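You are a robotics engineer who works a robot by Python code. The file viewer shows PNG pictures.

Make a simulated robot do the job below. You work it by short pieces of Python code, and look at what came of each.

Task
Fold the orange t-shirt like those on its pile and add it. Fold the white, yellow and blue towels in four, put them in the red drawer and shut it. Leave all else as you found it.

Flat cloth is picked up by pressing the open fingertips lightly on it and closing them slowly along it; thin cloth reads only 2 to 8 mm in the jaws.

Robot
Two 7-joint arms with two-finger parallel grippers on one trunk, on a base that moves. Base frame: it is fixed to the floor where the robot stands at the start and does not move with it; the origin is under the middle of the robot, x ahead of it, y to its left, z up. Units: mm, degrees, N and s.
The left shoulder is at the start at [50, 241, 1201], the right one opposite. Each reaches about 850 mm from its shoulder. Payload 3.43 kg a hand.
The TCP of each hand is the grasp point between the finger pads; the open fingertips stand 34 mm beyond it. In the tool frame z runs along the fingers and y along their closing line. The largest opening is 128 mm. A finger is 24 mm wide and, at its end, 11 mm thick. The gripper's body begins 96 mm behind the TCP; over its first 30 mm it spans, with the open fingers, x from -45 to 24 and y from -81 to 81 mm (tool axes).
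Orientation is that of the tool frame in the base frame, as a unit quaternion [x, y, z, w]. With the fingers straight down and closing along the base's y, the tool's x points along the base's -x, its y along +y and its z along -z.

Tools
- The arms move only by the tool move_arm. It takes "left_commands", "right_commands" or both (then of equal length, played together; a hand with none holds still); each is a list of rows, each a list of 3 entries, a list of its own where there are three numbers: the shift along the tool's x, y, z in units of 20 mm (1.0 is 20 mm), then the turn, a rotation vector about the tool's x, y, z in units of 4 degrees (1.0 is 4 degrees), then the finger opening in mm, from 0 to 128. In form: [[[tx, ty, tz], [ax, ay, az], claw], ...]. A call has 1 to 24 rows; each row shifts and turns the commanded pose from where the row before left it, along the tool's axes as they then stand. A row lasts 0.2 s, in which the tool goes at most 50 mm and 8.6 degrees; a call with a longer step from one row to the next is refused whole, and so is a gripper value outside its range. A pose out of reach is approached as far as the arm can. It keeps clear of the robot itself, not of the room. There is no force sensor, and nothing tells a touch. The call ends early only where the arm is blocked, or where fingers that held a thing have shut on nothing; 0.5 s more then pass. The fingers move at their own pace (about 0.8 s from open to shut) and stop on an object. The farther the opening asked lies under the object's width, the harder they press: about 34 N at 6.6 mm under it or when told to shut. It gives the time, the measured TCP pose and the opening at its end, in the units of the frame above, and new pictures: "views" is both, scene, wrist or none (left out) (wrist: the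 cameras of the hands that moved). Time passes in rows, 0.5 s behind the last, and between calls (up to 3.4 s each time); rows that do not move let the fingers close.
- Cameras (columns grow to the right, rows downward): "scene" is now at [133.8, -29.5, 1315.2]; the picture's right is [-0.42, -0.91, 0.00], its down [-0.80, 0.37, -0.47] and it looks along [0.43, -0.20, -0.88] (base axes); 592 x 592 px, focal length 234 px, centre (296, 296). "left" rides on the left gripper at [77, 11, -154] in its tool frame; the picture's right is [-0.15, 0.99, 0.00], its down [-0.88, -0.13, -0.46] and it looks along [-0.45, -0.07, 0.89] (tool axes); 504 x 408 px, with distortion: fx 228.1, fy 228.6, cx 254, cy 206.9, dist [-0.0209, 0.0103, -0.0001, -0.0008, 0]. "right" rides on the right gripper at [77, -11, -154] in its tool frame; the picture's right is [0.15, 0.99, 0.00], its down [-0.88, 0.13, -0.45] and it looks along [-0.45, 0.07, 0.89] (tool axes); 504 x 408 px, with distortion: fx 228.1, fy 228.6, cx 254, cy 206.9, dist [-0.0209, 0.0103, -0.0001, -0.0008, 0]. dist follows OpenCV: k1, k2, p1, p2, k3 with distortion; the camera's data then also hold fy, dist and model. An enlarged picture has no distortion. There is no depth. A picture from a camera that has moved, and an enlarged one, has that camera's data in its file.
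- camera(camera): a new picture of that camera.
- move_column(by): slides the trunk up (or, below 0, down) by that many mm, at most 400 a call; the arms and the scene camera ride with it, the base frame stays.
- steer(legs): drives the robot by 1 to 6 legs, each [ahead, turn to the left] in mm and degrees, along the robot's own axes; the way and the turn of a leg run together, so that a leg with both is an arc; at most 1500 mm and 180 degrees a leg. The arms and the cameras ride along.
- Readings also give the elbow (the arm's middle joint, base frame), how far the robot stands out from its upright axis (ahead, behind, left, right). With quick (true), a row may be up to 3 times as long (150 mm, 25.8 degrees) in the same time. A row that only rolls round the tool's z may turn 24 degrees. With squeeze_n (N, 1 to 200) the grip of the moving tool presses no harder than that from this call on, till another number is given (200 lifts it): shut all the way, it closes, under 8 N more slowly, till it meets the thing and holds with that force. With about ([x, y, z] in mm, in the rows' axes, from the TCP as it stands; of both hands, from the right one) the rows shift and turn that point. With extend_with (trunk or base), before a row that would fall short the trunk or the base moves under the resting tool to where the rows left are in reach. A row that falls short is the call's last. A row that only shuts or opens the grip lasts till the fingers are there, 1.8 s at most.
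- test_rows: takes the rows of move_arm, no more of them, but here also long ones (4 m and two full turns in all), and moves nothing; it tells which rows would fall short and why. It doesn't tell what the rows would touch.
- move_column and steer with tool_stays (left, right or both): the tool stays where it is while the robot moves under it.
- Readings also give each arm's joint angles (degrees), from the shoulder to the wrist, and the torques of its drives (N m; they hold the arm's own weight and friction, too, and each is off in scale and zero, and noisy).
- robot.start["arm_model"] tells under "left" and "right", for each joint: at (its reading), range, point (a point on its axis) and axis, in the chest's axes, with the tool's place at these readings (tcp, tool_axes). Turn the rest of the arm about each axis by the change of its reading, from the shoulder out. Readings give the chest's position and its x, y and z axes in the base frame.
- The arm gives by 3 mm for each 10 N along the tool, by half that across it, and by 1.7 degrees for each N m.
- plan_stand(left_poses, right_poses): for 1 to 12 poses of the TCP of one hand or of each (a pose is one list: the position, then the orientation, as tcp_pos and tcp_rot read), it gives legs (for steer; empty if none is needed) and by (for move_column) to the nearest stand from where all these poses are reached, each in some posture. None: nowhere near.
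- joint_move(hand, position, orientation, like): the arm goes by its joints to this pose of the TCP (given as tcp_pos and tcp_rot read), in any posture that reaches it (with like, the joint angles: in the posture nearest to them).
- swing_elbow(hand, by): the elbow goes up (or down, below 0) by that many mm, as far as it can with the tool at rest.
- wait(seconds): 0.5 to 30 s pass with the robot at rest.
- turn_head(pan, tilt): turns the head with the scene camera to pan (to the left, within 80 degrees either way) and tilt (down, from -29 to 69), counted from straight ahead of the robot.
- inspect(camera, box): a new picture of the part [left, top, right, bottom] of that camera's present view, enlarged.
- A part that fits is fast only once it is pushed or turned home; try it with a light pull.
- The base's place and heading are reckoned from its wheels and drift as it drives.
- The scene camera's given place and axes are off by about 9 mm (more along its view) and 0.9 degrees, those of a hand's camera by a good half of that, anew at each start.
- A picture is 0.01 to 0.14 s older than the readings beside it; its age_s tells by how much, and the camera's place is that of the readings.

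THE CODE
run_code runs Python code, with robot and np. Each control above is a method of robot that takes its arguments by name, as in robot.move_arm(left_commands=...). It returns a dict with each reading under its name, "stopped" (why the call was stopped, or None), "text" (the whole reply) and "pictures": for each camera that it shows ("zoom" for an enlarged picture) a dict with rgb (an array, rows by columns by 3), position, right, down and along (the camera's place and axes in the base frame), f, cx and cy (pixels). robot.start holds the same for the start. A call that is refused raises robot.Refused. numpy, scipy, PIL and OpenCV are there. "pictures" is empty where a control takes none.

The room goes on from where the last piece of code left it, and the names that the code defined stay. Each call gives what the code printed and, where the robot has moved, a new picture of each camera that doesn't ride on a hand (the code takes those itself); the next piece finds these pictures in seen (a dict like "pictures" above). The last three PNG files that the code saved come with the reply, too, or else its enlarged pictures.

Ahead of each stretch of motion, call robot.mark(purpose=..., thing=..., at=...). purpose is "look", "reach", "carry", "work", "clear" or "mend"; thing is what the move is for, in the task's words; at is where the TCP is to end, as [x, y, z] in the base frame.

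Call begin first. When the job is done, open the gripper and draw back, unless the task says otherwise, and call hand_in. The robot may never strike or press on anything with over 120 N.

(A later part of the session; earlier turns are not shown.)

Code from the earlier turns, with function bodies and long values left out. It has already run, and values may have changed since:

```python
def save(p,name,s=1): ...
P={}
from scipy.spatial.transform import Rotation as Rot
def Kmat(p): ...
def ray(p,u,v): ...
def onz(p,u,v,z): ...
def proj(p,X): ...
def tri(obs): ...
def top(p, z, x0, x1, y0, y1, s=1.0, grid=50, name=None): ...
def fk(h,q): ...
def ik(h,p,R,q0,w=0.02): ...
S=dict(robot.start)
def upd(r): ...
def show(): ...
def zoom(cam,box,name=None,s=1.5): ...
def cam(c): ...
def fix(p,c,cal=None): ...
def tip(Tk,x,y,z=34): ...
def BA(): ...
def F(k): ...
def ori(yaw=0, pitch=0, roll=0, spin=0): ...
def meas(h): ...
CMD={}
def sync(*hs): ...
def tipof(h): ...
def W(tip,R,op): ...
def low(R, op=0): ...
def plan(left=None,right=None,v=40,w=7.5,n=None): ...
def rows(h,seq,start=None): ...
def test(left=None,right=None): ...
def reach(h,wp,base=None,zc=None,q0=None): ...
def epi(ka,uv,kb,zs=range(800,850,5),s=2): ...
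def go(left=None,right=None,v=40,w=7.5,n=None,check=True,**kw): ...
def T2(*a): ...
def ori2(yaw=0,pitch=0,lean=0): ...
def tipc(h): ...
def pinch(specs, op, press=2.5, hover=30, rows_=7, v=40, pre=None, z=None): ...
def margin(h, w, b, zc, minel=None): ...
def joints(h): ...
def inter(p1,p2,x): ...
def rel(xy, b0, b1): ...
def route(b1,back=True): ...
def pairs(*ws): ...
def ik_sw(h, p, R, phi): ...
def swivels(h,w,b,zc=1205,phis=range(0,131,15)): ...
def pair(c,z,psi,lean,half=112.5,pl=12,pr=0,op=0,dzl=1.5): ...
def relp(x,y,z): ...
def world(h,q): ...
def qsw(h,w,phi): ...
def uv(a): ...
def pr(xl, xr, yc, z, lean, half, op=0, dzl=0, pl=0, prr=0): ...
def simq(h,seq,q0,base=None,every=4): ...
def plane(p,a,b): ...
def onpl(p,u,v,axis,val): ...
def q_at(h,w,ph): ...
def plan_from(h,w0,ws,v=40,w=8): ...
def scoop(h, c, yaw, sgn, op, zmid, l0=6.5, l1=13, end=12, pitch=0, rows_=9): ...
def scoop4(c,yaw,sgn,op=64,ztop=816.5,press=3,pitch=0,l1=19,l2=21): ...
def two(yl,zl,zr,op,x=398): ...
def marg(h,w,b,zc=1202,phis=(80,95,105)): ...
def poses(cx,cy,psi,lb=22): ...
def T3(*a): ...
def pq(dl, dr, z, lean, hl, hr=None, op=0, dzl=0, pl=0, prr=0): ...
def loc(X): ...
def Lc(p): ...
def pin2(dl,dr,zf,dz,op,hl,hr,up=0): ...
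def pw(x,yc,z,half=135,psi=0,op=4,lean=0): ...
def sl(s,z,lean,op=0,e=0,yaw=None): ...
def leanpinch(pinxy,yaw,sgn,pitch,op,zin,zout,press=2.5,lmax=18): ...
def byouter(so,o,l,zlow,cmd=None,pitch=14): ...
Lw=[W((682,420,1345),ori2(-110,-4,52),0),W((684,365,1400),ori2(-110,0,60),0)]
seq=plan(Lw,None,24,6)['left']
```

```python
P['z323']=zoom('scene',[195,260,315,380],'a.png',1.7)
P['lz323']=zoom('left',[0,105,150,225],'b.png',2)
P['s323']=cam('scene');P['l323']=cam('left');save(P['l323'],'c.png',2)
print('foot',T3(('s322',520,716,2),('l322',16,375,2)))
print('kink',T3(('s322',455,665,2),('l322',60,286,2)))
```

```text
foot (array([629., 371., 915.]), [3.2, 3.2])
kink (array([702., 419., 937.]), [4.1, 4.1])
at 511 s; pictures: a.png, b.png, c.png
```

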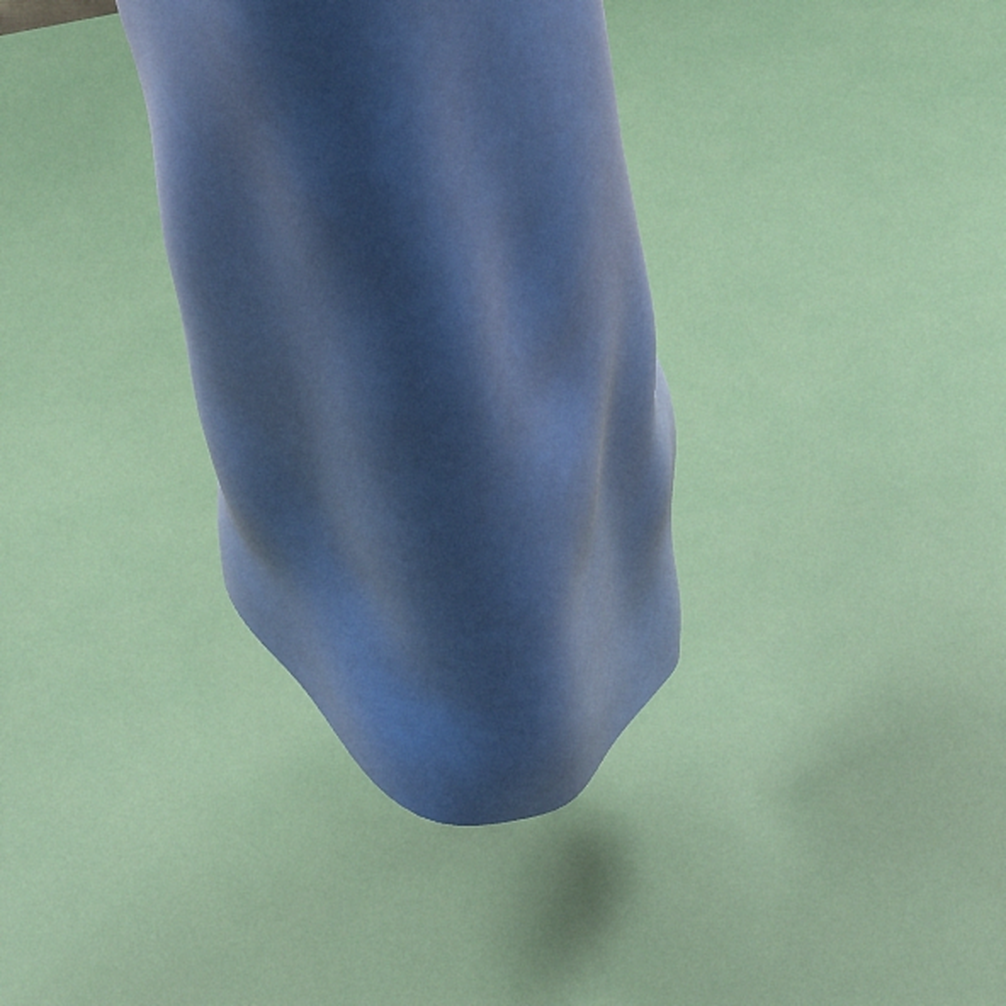

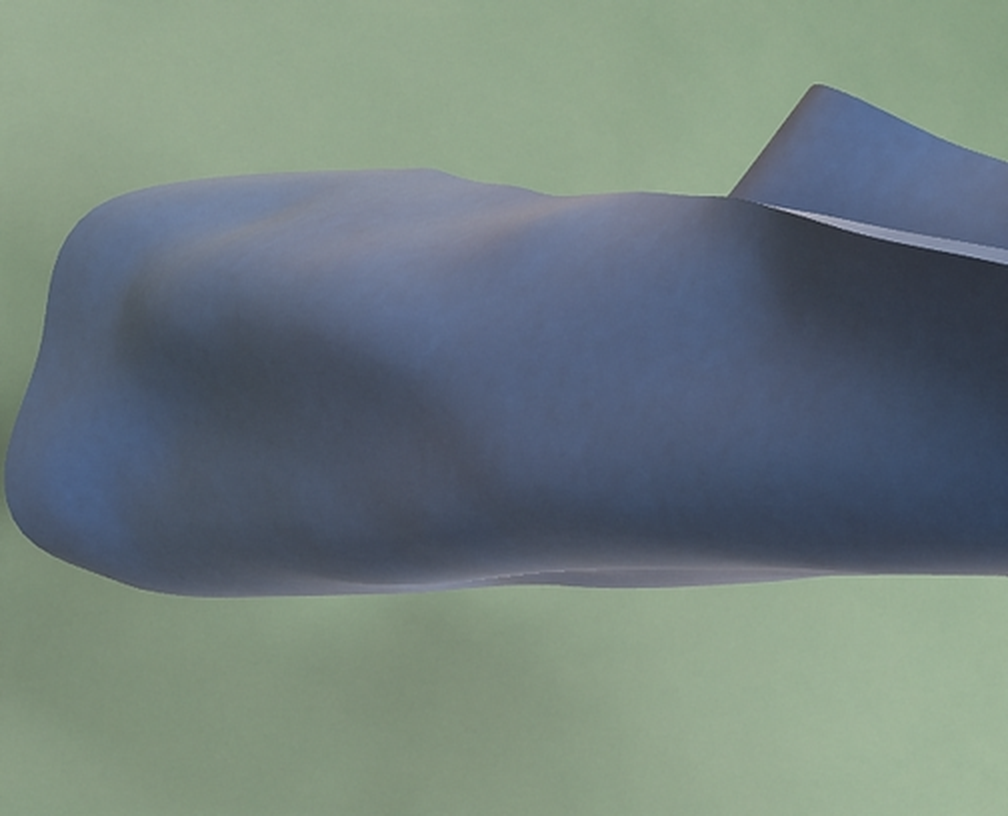

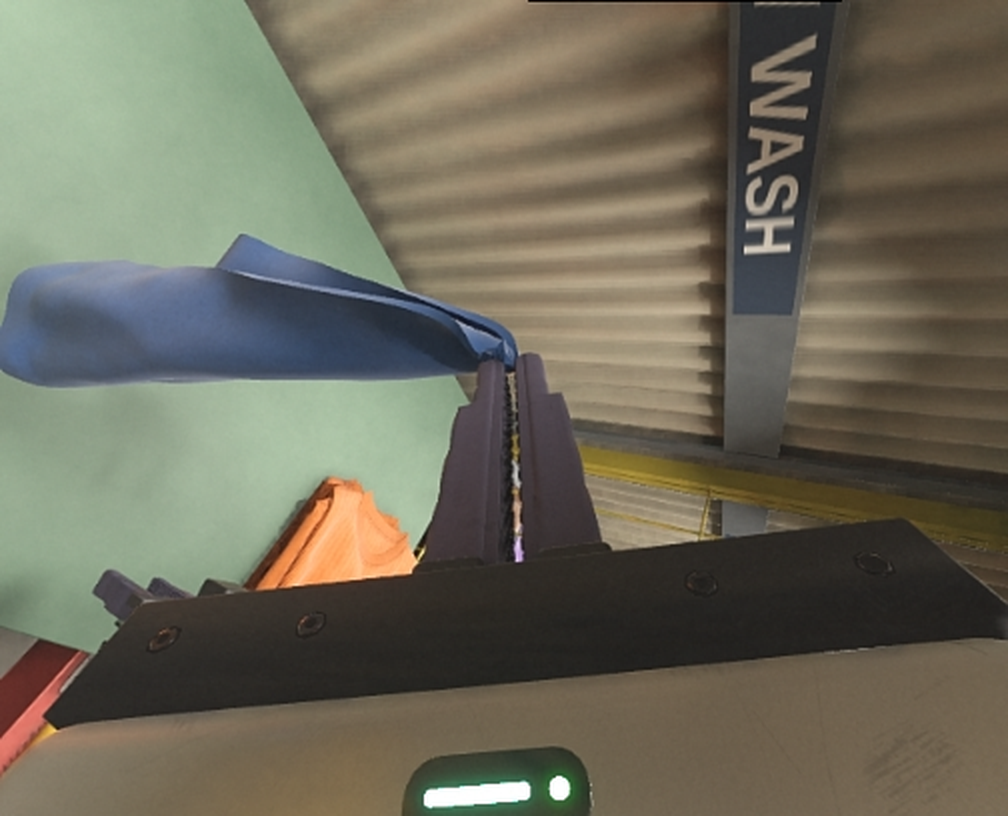

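```python
Rc=CMD['left'][1]
Lw=[W((670,355,1400),Rc*Rot.from_euler('z',-70,degrees=True),0),W((655,345,1398),Rc*Rot.from_euler('z',-140,degrees=True),0)]
seq=plan(Lw,None,24,8.4)['left'];simq('left',seq,S['left_joint angles'],every=3)
robot.mark(purpose='work',thing='blue towel, turn its open side to the robot',at=[float(a) for a in Lw[-1][0]])
go(Lw,v=24,w=8.4)
P['s324']=cam('scene');P['l324']=cam('left')
save(P['s324'],'a.png',2);save(P['l324'],'b.png',2)
```

```text
2 [ 679.  362. 1400.] e0 [ 138.   27.  -75.  103.   82. -100.    6.] m14 j6 [ 545.  706. 1419.]
5 [ 675.  358. 1400.] e0 [ 136.   26.  -72.  103.   80. -103.   30.] m12 j6 [ 551.  697. 1415.]
8 [ 670.  355. 1400.] e0 [ 135.   25.  -70.  103.   79. -104.   54.] m10 j6 [ 554.  690. 1413.]
11 [ 665.  352. 1399.] e0 [ 134.   23.  -69.  103.   78. -106.   78.] m9 j6 [ 557.  682. 1411.]
14 [ 660.  348. 1399.] e0 [ 132.   22.  -67.  103.   77. -108.  101.] m7 j6 [ 560.  674. 1409.]
17 [ 655.  345. 1398.] e0 [ 126.   18.  -59.  103.   71. -115.  124.] m0 j6 [ 577.  648. 1390.]
NOT MOVED (18 rows): left hand would fall short: row 18 (row 18: the arm would meet the robot's body; short by 2.0 mm and 8.0 degrees; the last pose is in reach with the trunk moved by -50.0 mm; with extend_with the robot looks for a place from which the rows are in reach)
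Traceback (most recent call last):
  File "code204", line 5, in <module>
    go(Lw,v=24,w=8.4)
    ~~^^^^^^^^^^^^^^^
  File "code28", line 8, in go
    if 'every row is in reach' not in t: print('NOT MOVED (%d rows):'%len(idx),t); raise RuntimeError('unreachable')
                                                                                   ^^^^^^^^^^^^^^^^^^^^^^^^^^^^^^^^^
RuntimeError: unreachable
at 511 s; pictures: scene
```

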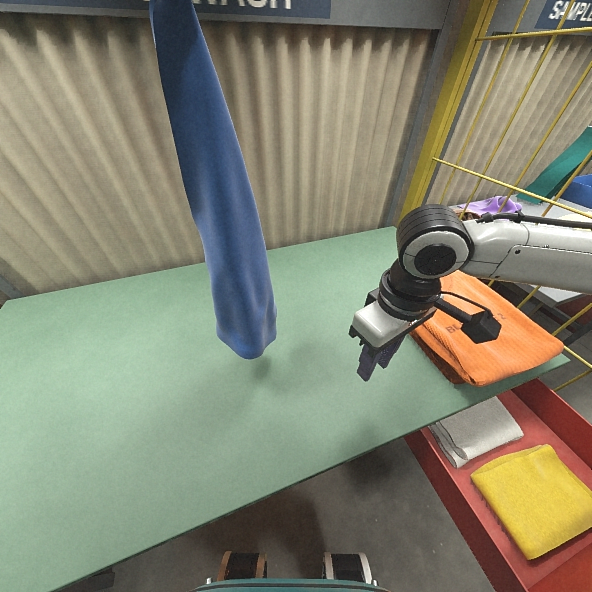

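```python
Lw=[W((688,358,1400),Rc*Rot.from_euler('z',-68,degrees=True),0),W((692,350,1398),Rc*Rot.from_euler('z',-134,degrees=True),0)]
robot.mark(purpose='work',thing='blue towel, turn its open side to the robot',at=[float(a) for a in Lw[-1][0]])
go(Lw,v=24,w=8.4)
P['s324']=cam('scene');P['l324']=cam('left')
save(P['s324'],'a.png',2);save(P['l324'],'b.png',2)
```

```text
left tip [ 693.   350.8 1398.1] err [1.  0.8 0. ] ang 0.2 open 3.2 elb [554.0, 694.0, 1413.0] q [135.0, 25.7, -74.4, 101.4, 78.5, -99.9, 115.9]
at 515 s; pictures: scene, a.png, b.png
```

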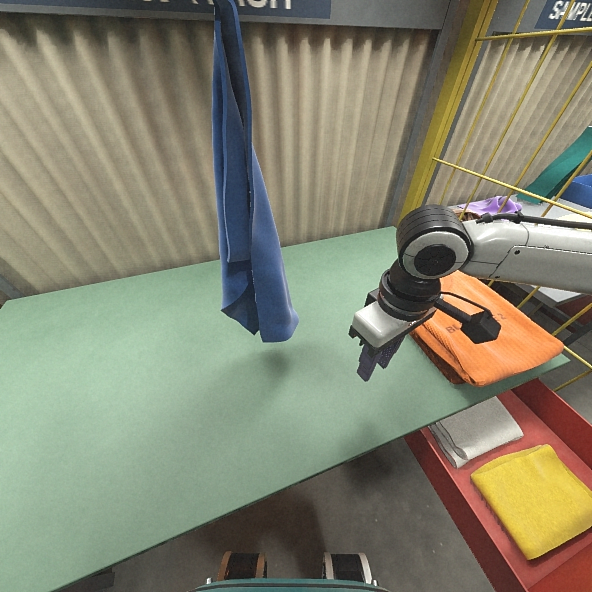

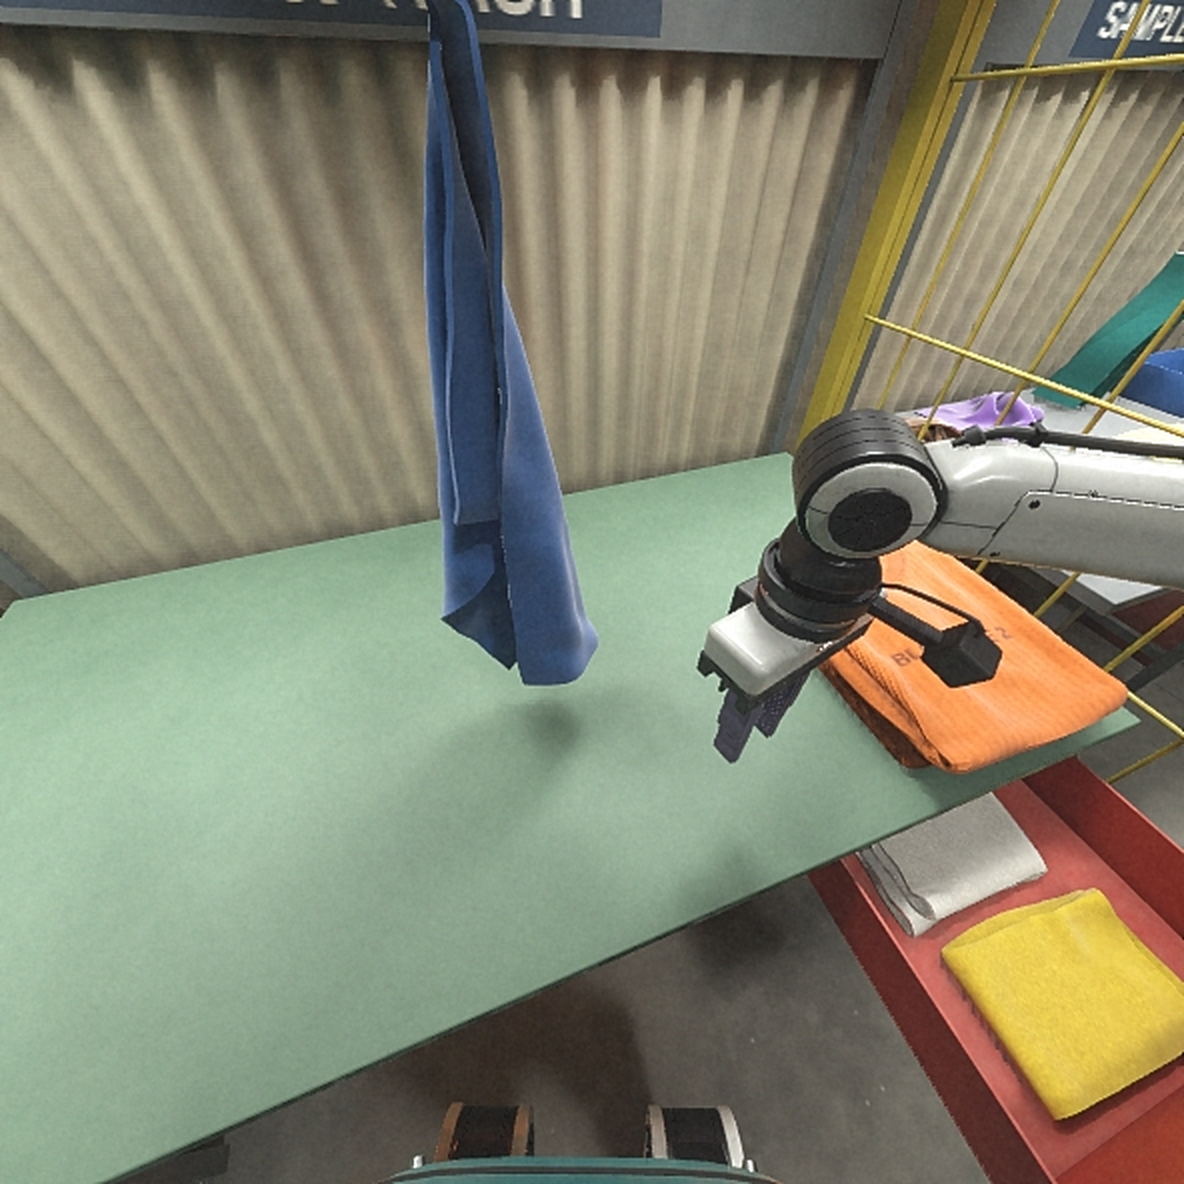

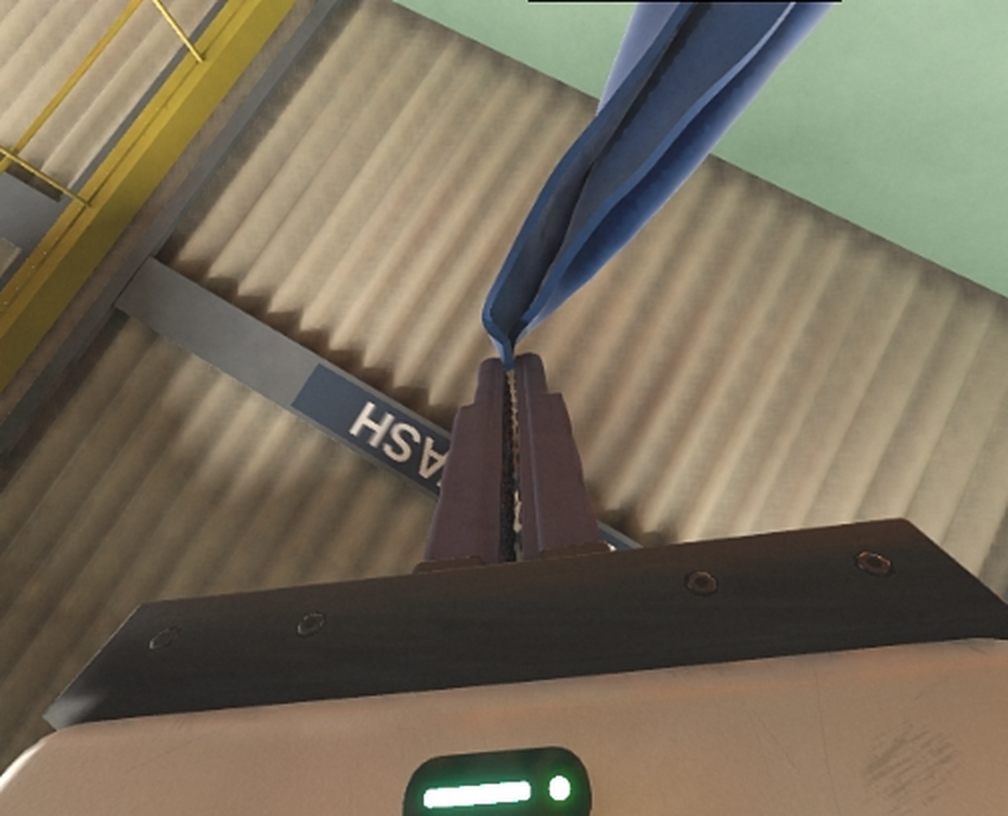

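```python
P['z325']=zoom('scene',[195,235,325,365],'a.png',1.7)
P['lz325']=zoom('left',[220,135,300,205],'b.png',2)
P['r325']=cam('right');P['s325']=cam('scene');save(P['s325'],'c.png',2)
print(S['left_opening'])
```

```text
3.2
at 520 s; pictures: a.png, b.png, c.png
```

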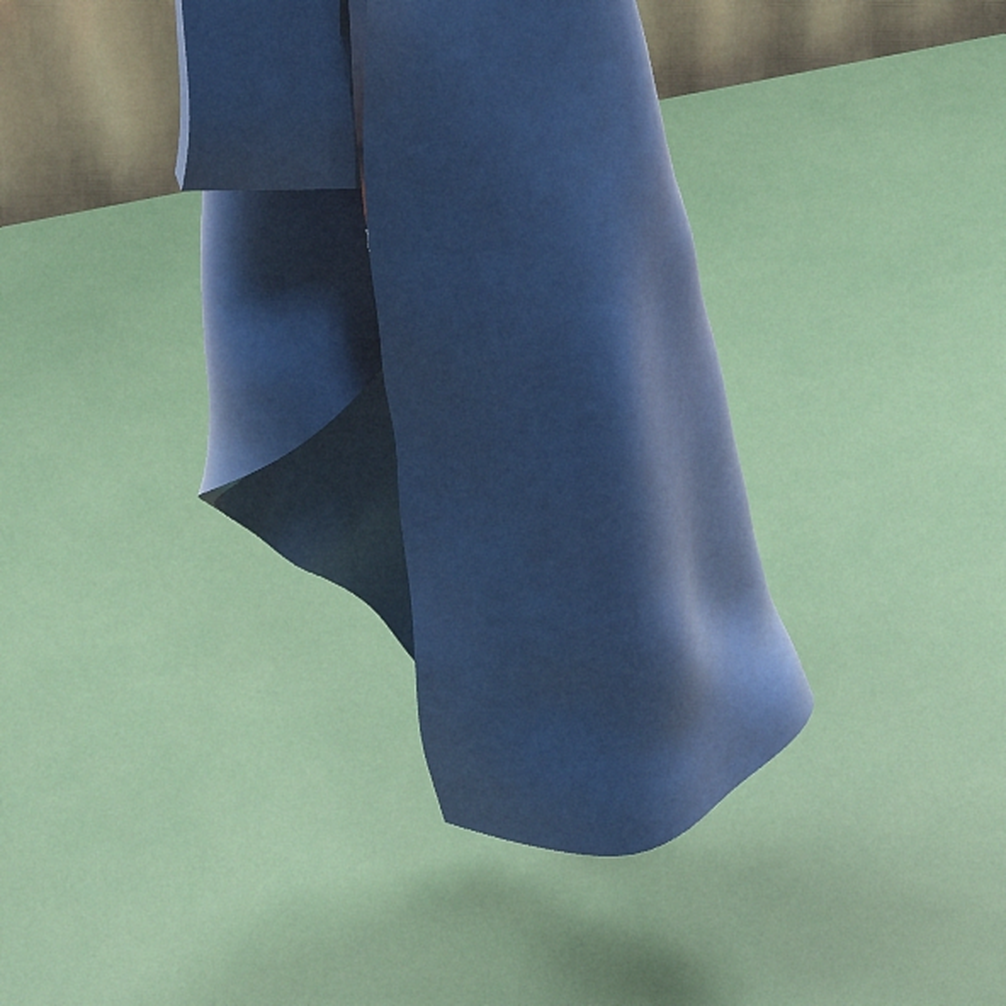

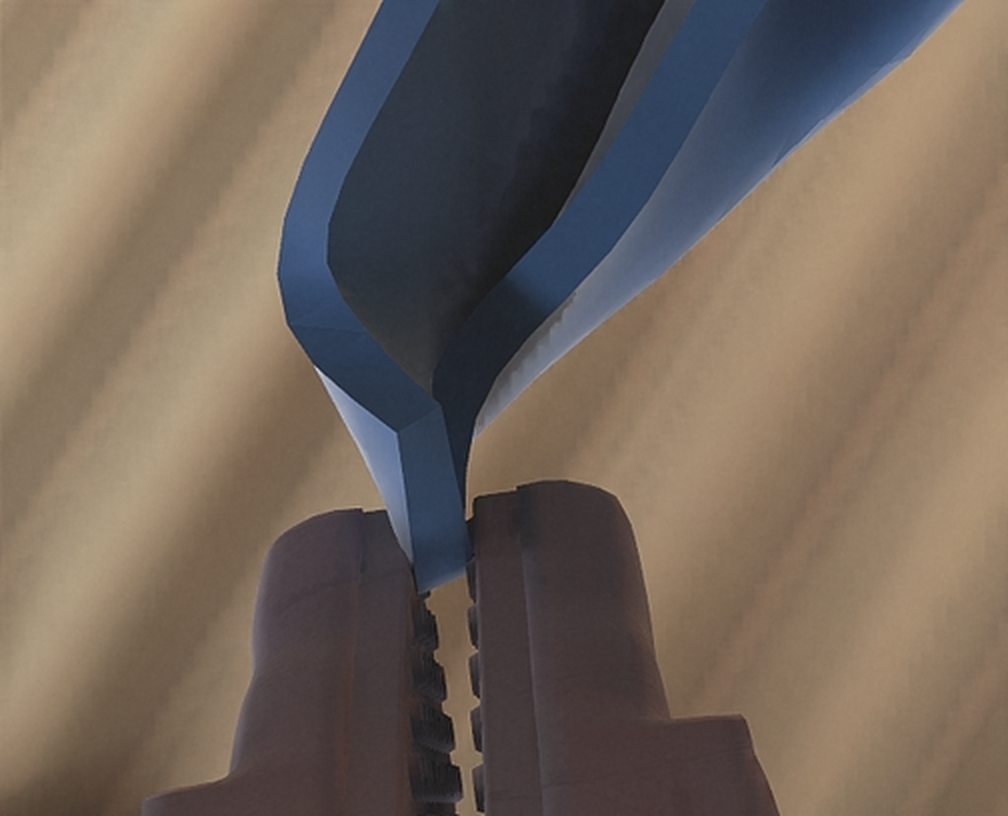

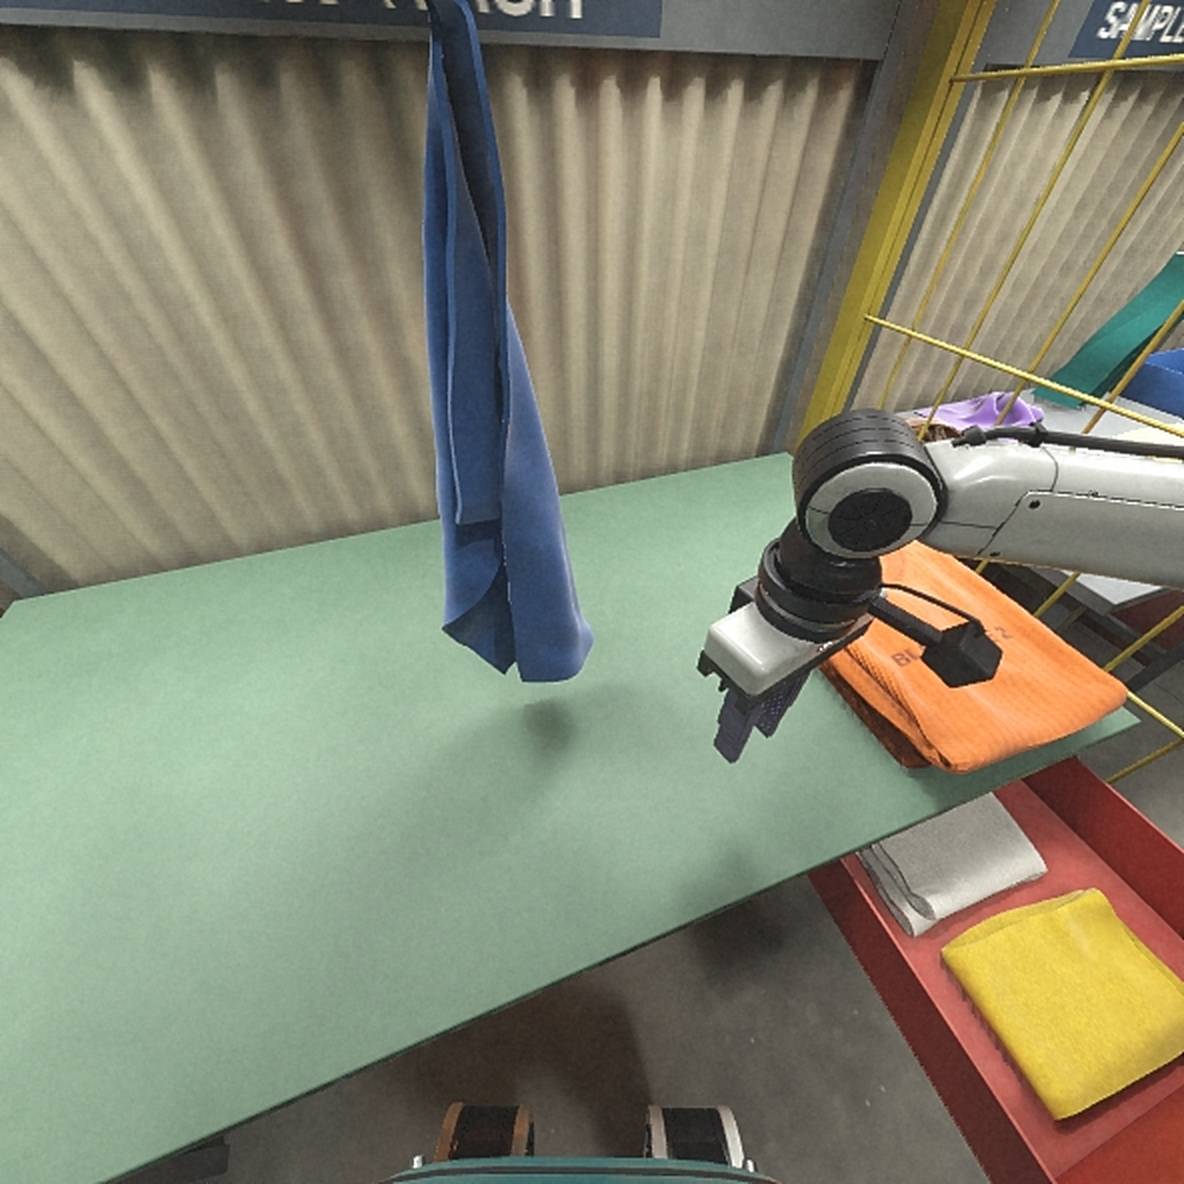

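```python
Rc=CMD['left'][1];zt=Rc.apply([0,0,1]);axh=np.cross(zt,[0,0,-1.]);axh/=np.linalg.norm(axh)
def untilt(a,yaw=0): return Rot.from_euler('z',yaw,degrees=True)*Rot.from_rotvec(axh*np.radians(a))*Rc
Lw=[W((692,362,1355),untilt(4),0),W((712,415,1285),untilt(11),0),W((752,500,1205),untilt(19,-4),0),W((795,590,1140),untilt(26,-10),0)]
Rw=[W((525,177,945),ori2(18,0,0),35),W((530,185,942),ori2(28,3,0),35),W((548,215,930),ori2(40,8,0),35),W((575,255,915),ori2(50,12,0),35)]
robot.mark(purpose='work',thing='blue towel, lay out its lower end',at=[float(a) for a in Lw[-1][0]])
go(Lw,Rw,v=[16,20,22,20],w=7)
P['s326']=cam('scene');P['l326']=cam('left');P['r326']=cam('right')
P['z326']=zoom('scene',[100,230,330,460],'a.png',1.7);save(P['l326'],'b.png',2);save(P['r326'],'c.png',2)
```

```text
left tip [ 795.4  591.  1139.7] err [ 0.4  1.  -0.3] ang 0.3 open 3.2 elb [513.0, 893.0, 1238.0] q [106.4, 74.2, -78.0, 112.3, 89.2, -83.7, 71.9]
right tip [574.1 255.9 914.2] err [-0.9  0.9 -0.8] ang 0.2 open 34.9 elb [381.0, -43.0, 1183.0] q [85.3, 33.6, -89.9, 114.2, 82.9, -77.7, 12.3]
at 524 s; pictures: scene, a.png, b.png, c.png
```

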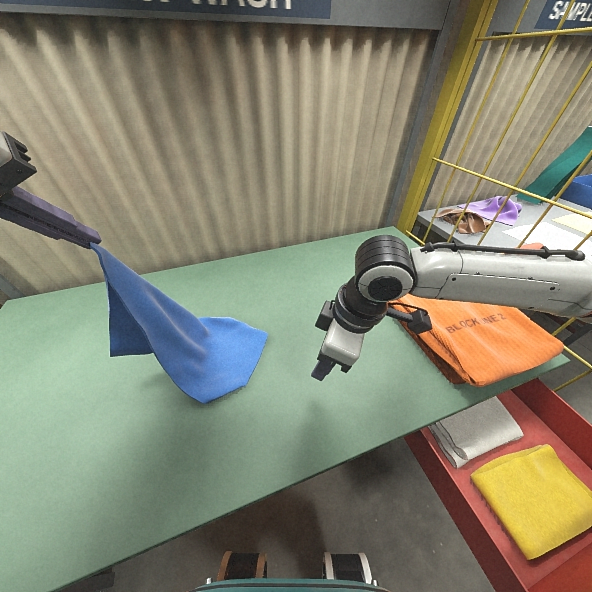

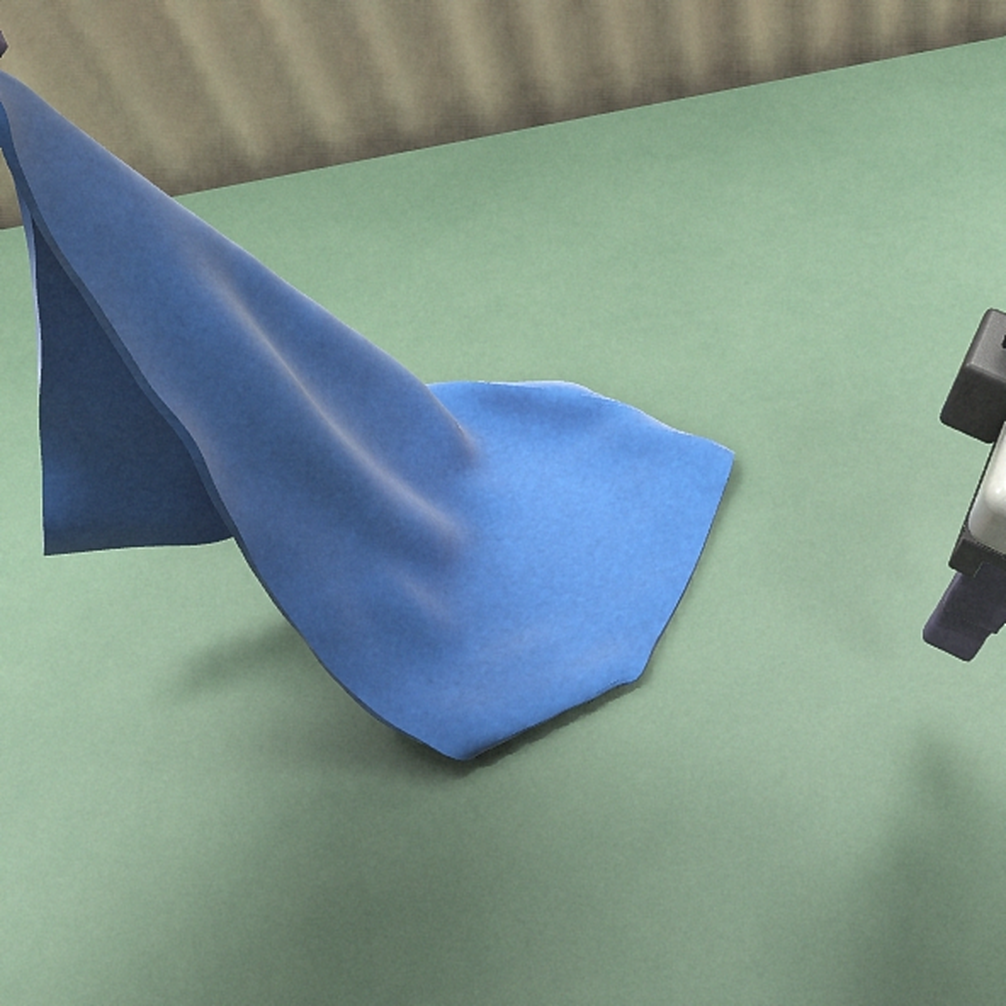

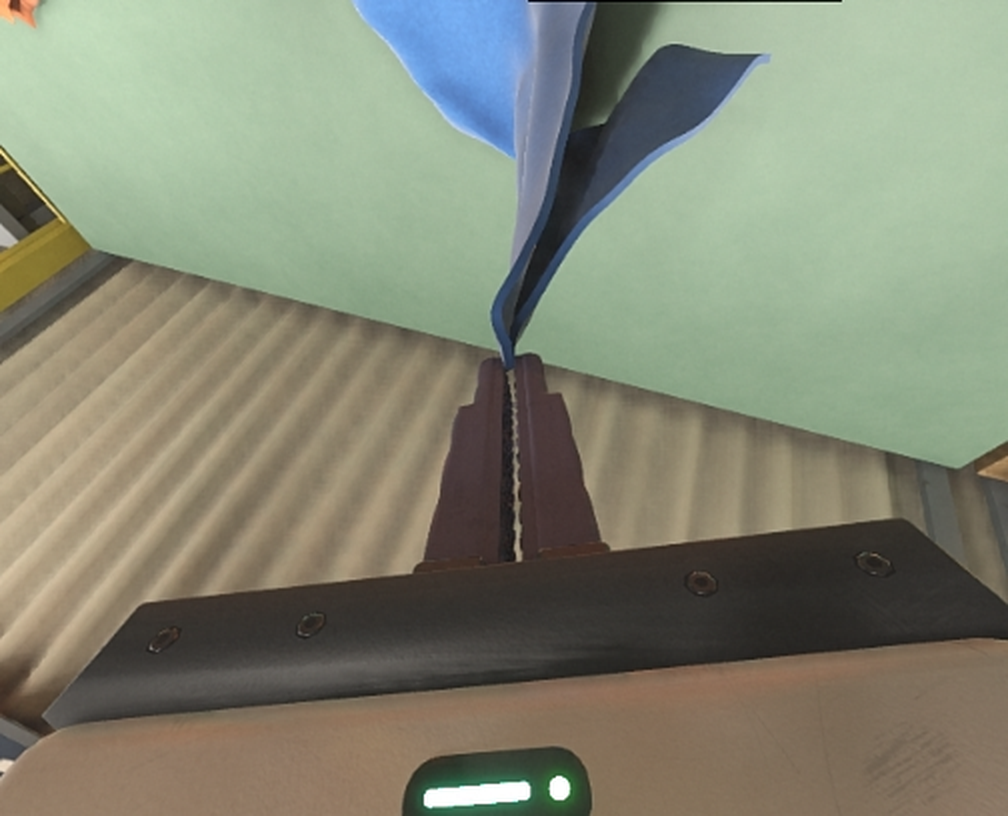

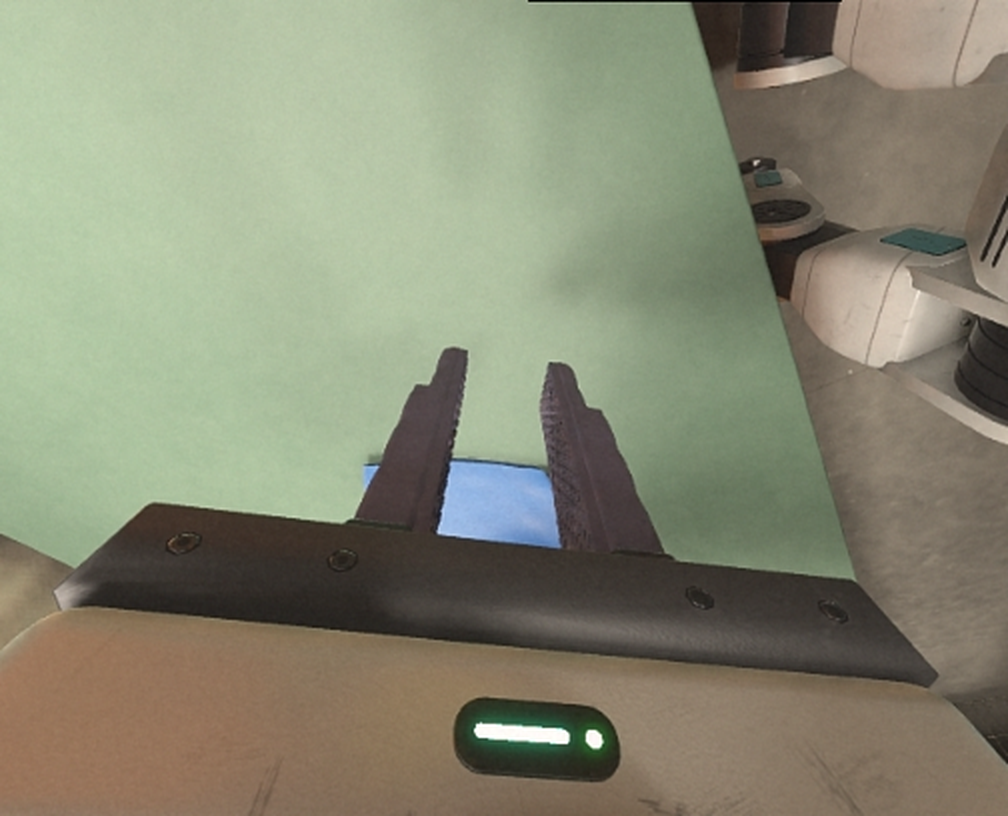

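```python
P['z327']=zoom('scene',[180,310,280,410],'a.png',1.7)
top(F('z327'),805,600,880,320,600,3.5,25,'b.png');
for u,v in((462,760),(637,679),(735,452),(565,381),(430,385)): print(onz(F('z326'),u/1.7,v/1.7,806).round())
print('Pb',T3(('z326',45,553,1.7),('l326',768,58,2)),tipof('left'))
P['rz327']=zoom('right',[170,215,290,285],'c.png',2)
```

```text
[623. 506. 806.]
[638. 414. 806.]
[769. 329. 806.]
[864. 427. 806.]
[890. 515. 806.]
Pb (array([737., 669., 909.]), [0.1, 0.1]) [ 795.4  591.  1139.7]
at 528 s; pictures: a.png, b.png, c.png
```

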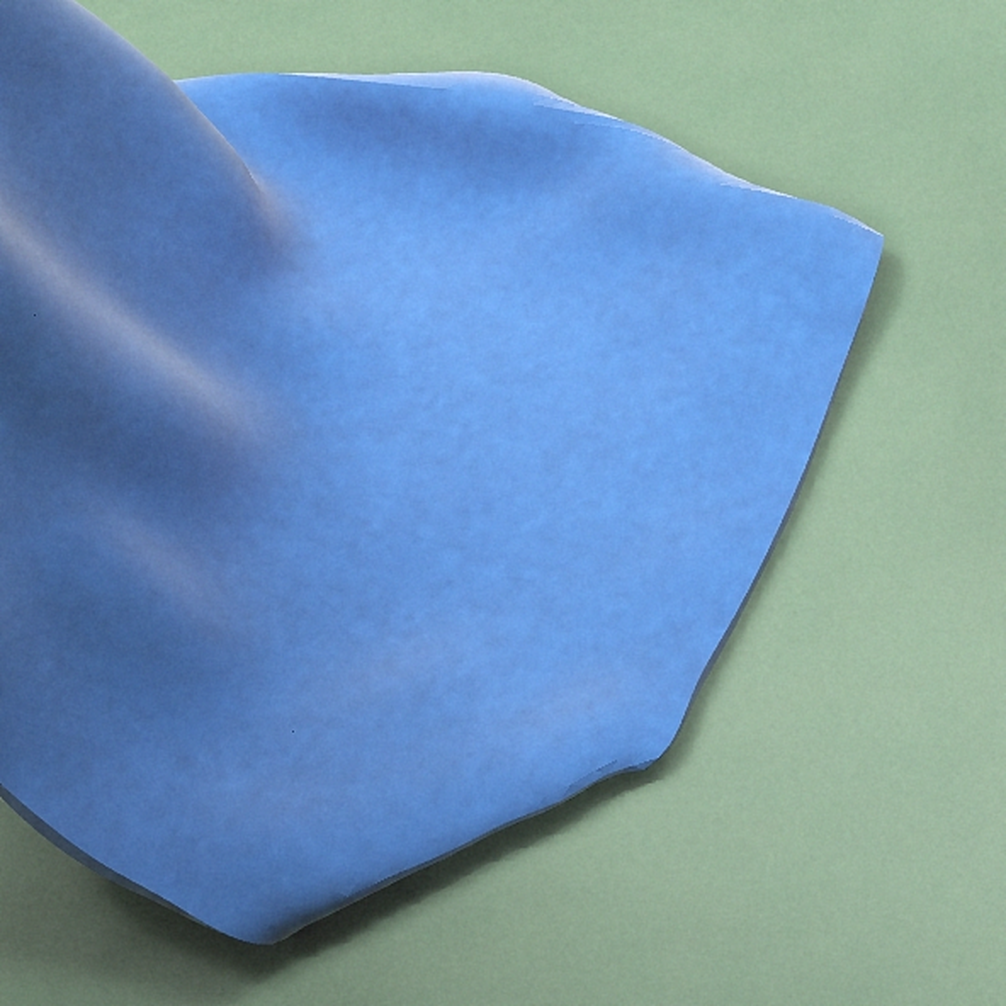

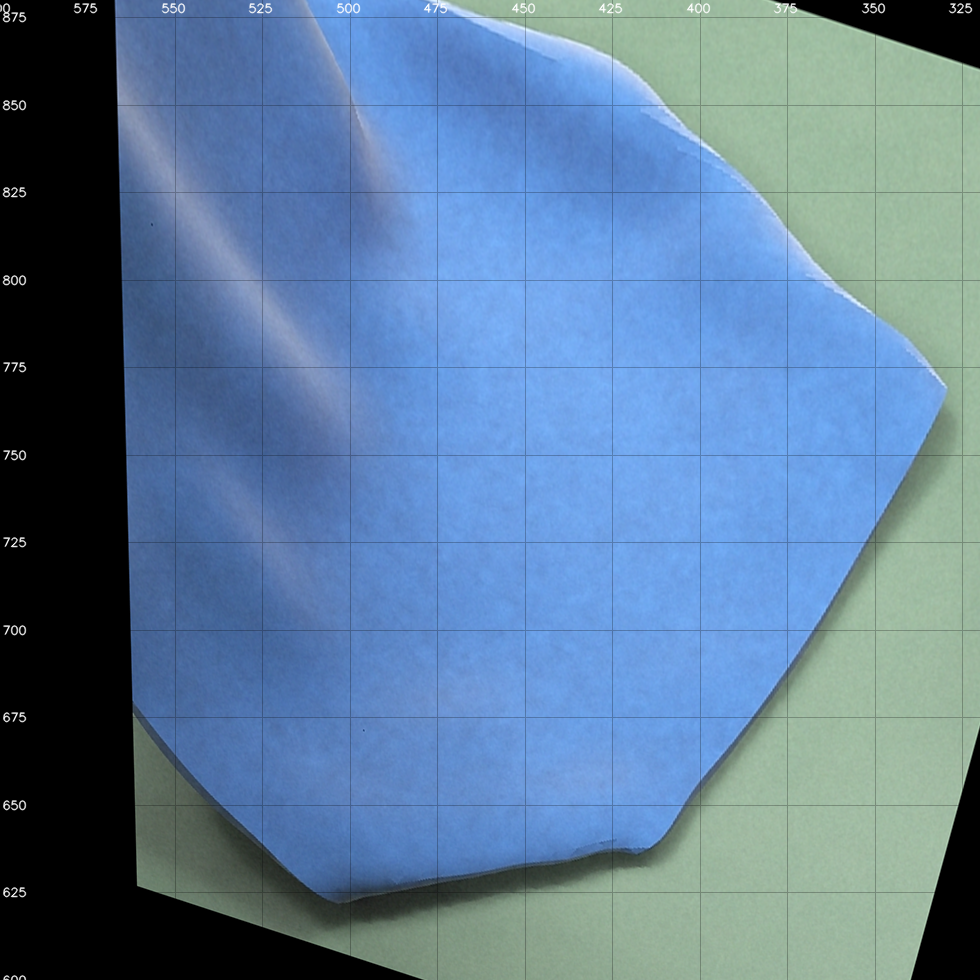

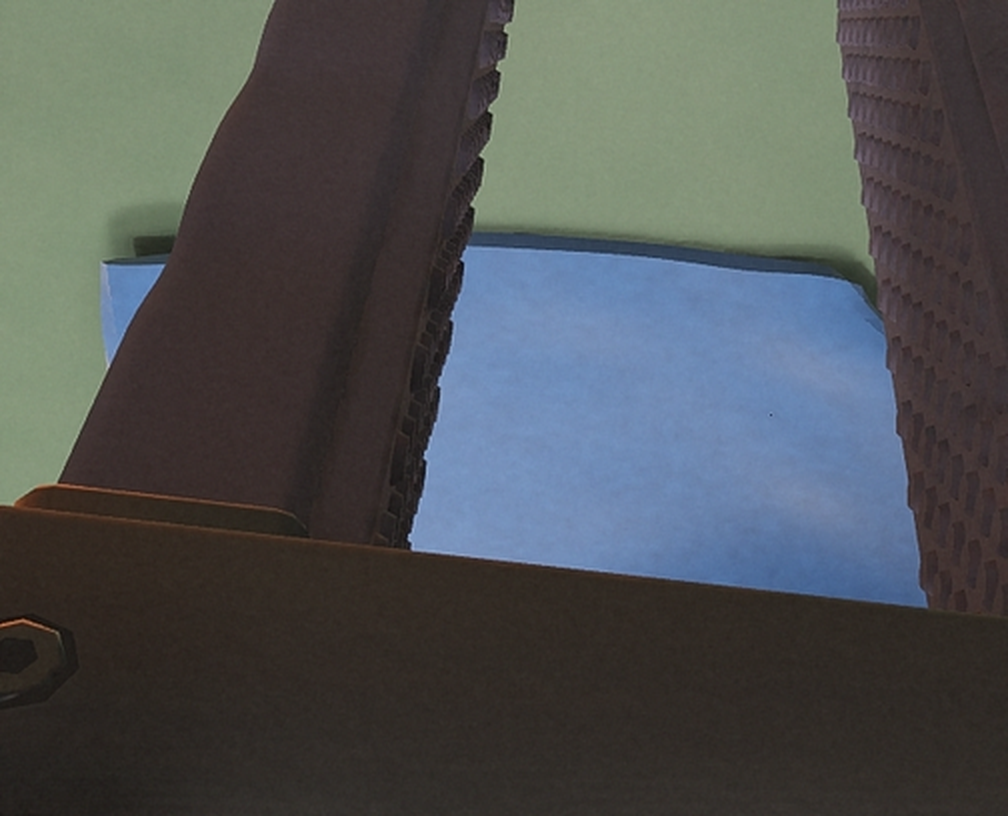

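```python
Lw=[W((745,520,1215),untilt(19,-12),0),W((700,455,1272),untilt(13,-14),0),W((680,425,1292),untilt(11,-15),0)]
robot.mark(purpose='mend',thing='blue towel, tucked corner',at=[float(a) for a in Lw[-1][0]])
go(Lw,v=[26,22,12],w=7)
P['s328']=cam('scene');P['z328']=zoom('scene',[150,270,310,430],'a.png',1.7);P['r328']=cam('right');save(P['r328'],'b.png',2)
```

```text
left tip [ 680.6  424.9 1292.3] err [ 0.6 -0.1  0.3] ang 0.1 open 3.2 elb [563.0, 805.0, 1333.0] q [124.4, 49.8, -70.0, 120.2, 91.8, -91.1, 102.0]
at 532 s; pictures: scene, a.png, b.png
```

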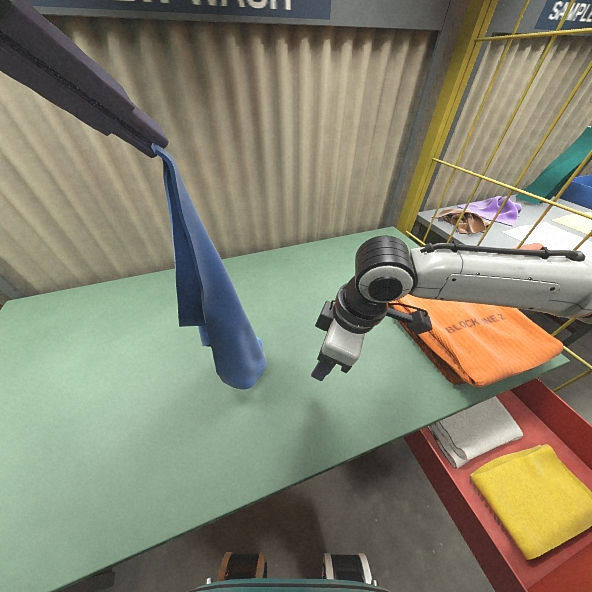

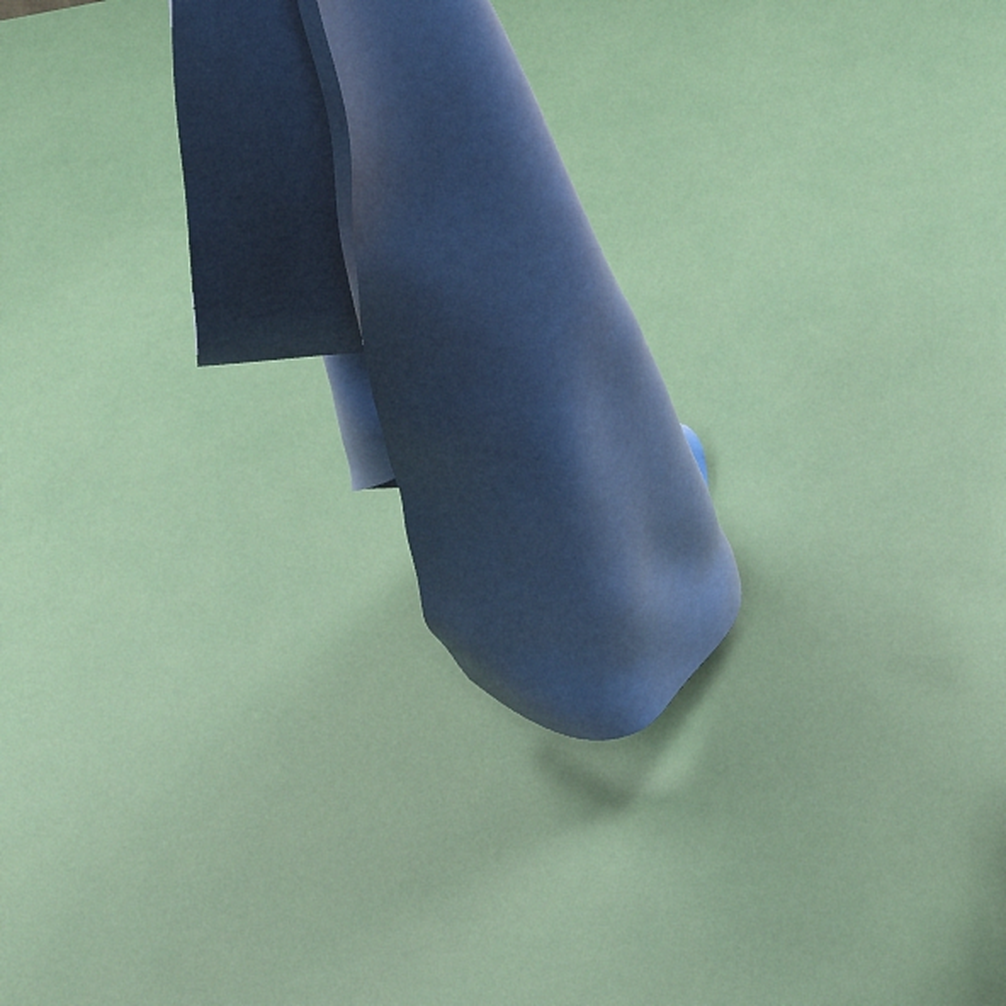

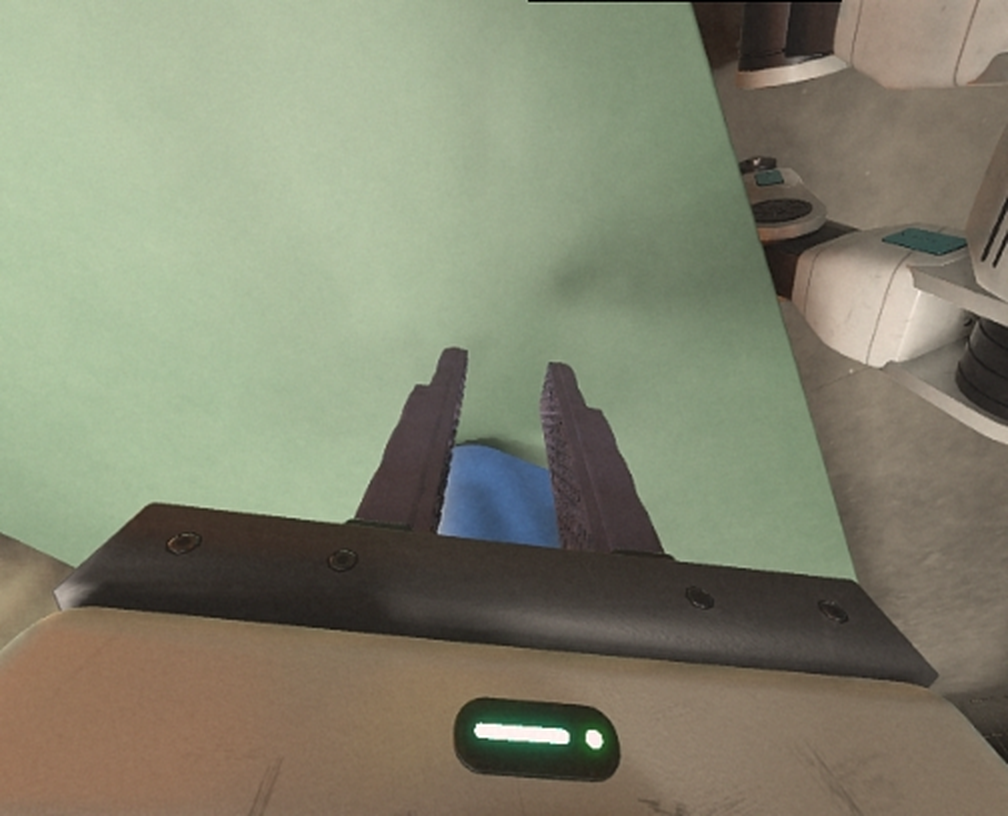

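```python
P['z329']=zoom('scene',[200,325,280,405],'a.png',1.7)
tp=tipof('left');p=F('z328')
for nm,u,v in(('kink1',428,625),('kink2',470,678),('mid',540,722),('bottom',605,741),('b2',660,715),('right',740,600)):
    print(nm,[(z,onz(p,u/1.7,v/1.7,z)[:2].round().tolist(),int(np.linalg.norm(onz(p,u/1.7,v/1.7,z)-tp))) for z in(805,825,845,865,885)])
print('shadow',[onz(p,u/1.7,v/1.7,799.5).round() for u,v in((540,760),(625,805),(700,700),(735,625))])
P['rz329']=zoom('right',[205,200,295,280],'b.png',2);P['l329']=cam('left');save(P['l329'],'c.png',2)
```

```text
kink1 [(805, [701.0, 473.0], 490), (825, [688.0, 469.0], 469), (845, [676.0, 466.0], 449), (865, [663.0, 462.0], 429), (885, [651.0, 459.0], 409)]
kink2 [(805, [673.0, 459.0], 488), (825, [662.0, 456.0], 468), (845, [650.0, 453.0], 449), (865, [639.0, 450.0], 430), (885, [627.0, 447.0], 411)]
mid [(805, [647.0, 436.0], 488), (825, [636.0, 434.0], 469), (845, [626.0, 431.0], 450), (865, [615.0, 429.0], 432), (885, [605.0, 427.0], 414)]
bottom [(805, [632.0, 414.0], 489), (825, [622.0, 412.0], 471), (845, [612.0, 411.0], 452), (865, [602.0, 409.0], 434), (885, [592.0, 408.0], 417)]
b2 [(805, [635.0, 392.0], 490), (825, [625.0, 392.0], 471), (845, [615.0, 391.0], 453), (865, [605.0, 390.0], 435), (885, [595.0, 390.0], 417)]
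right [(805, [673.0, 352.0], 492), (825, [661.0, 353.0], 473), (845, [650.0, 354.0], 453), (865, [638.0, 355.0], 435), (885, [627.0, 356.0], 416)]
shadow [array([635., 439., 800.]), array([608., 411., 800.]), array([639., 377., 800.]), array([666., 357., 800.])]
at 534 s; pictures: a.png, b.png, c.png
```

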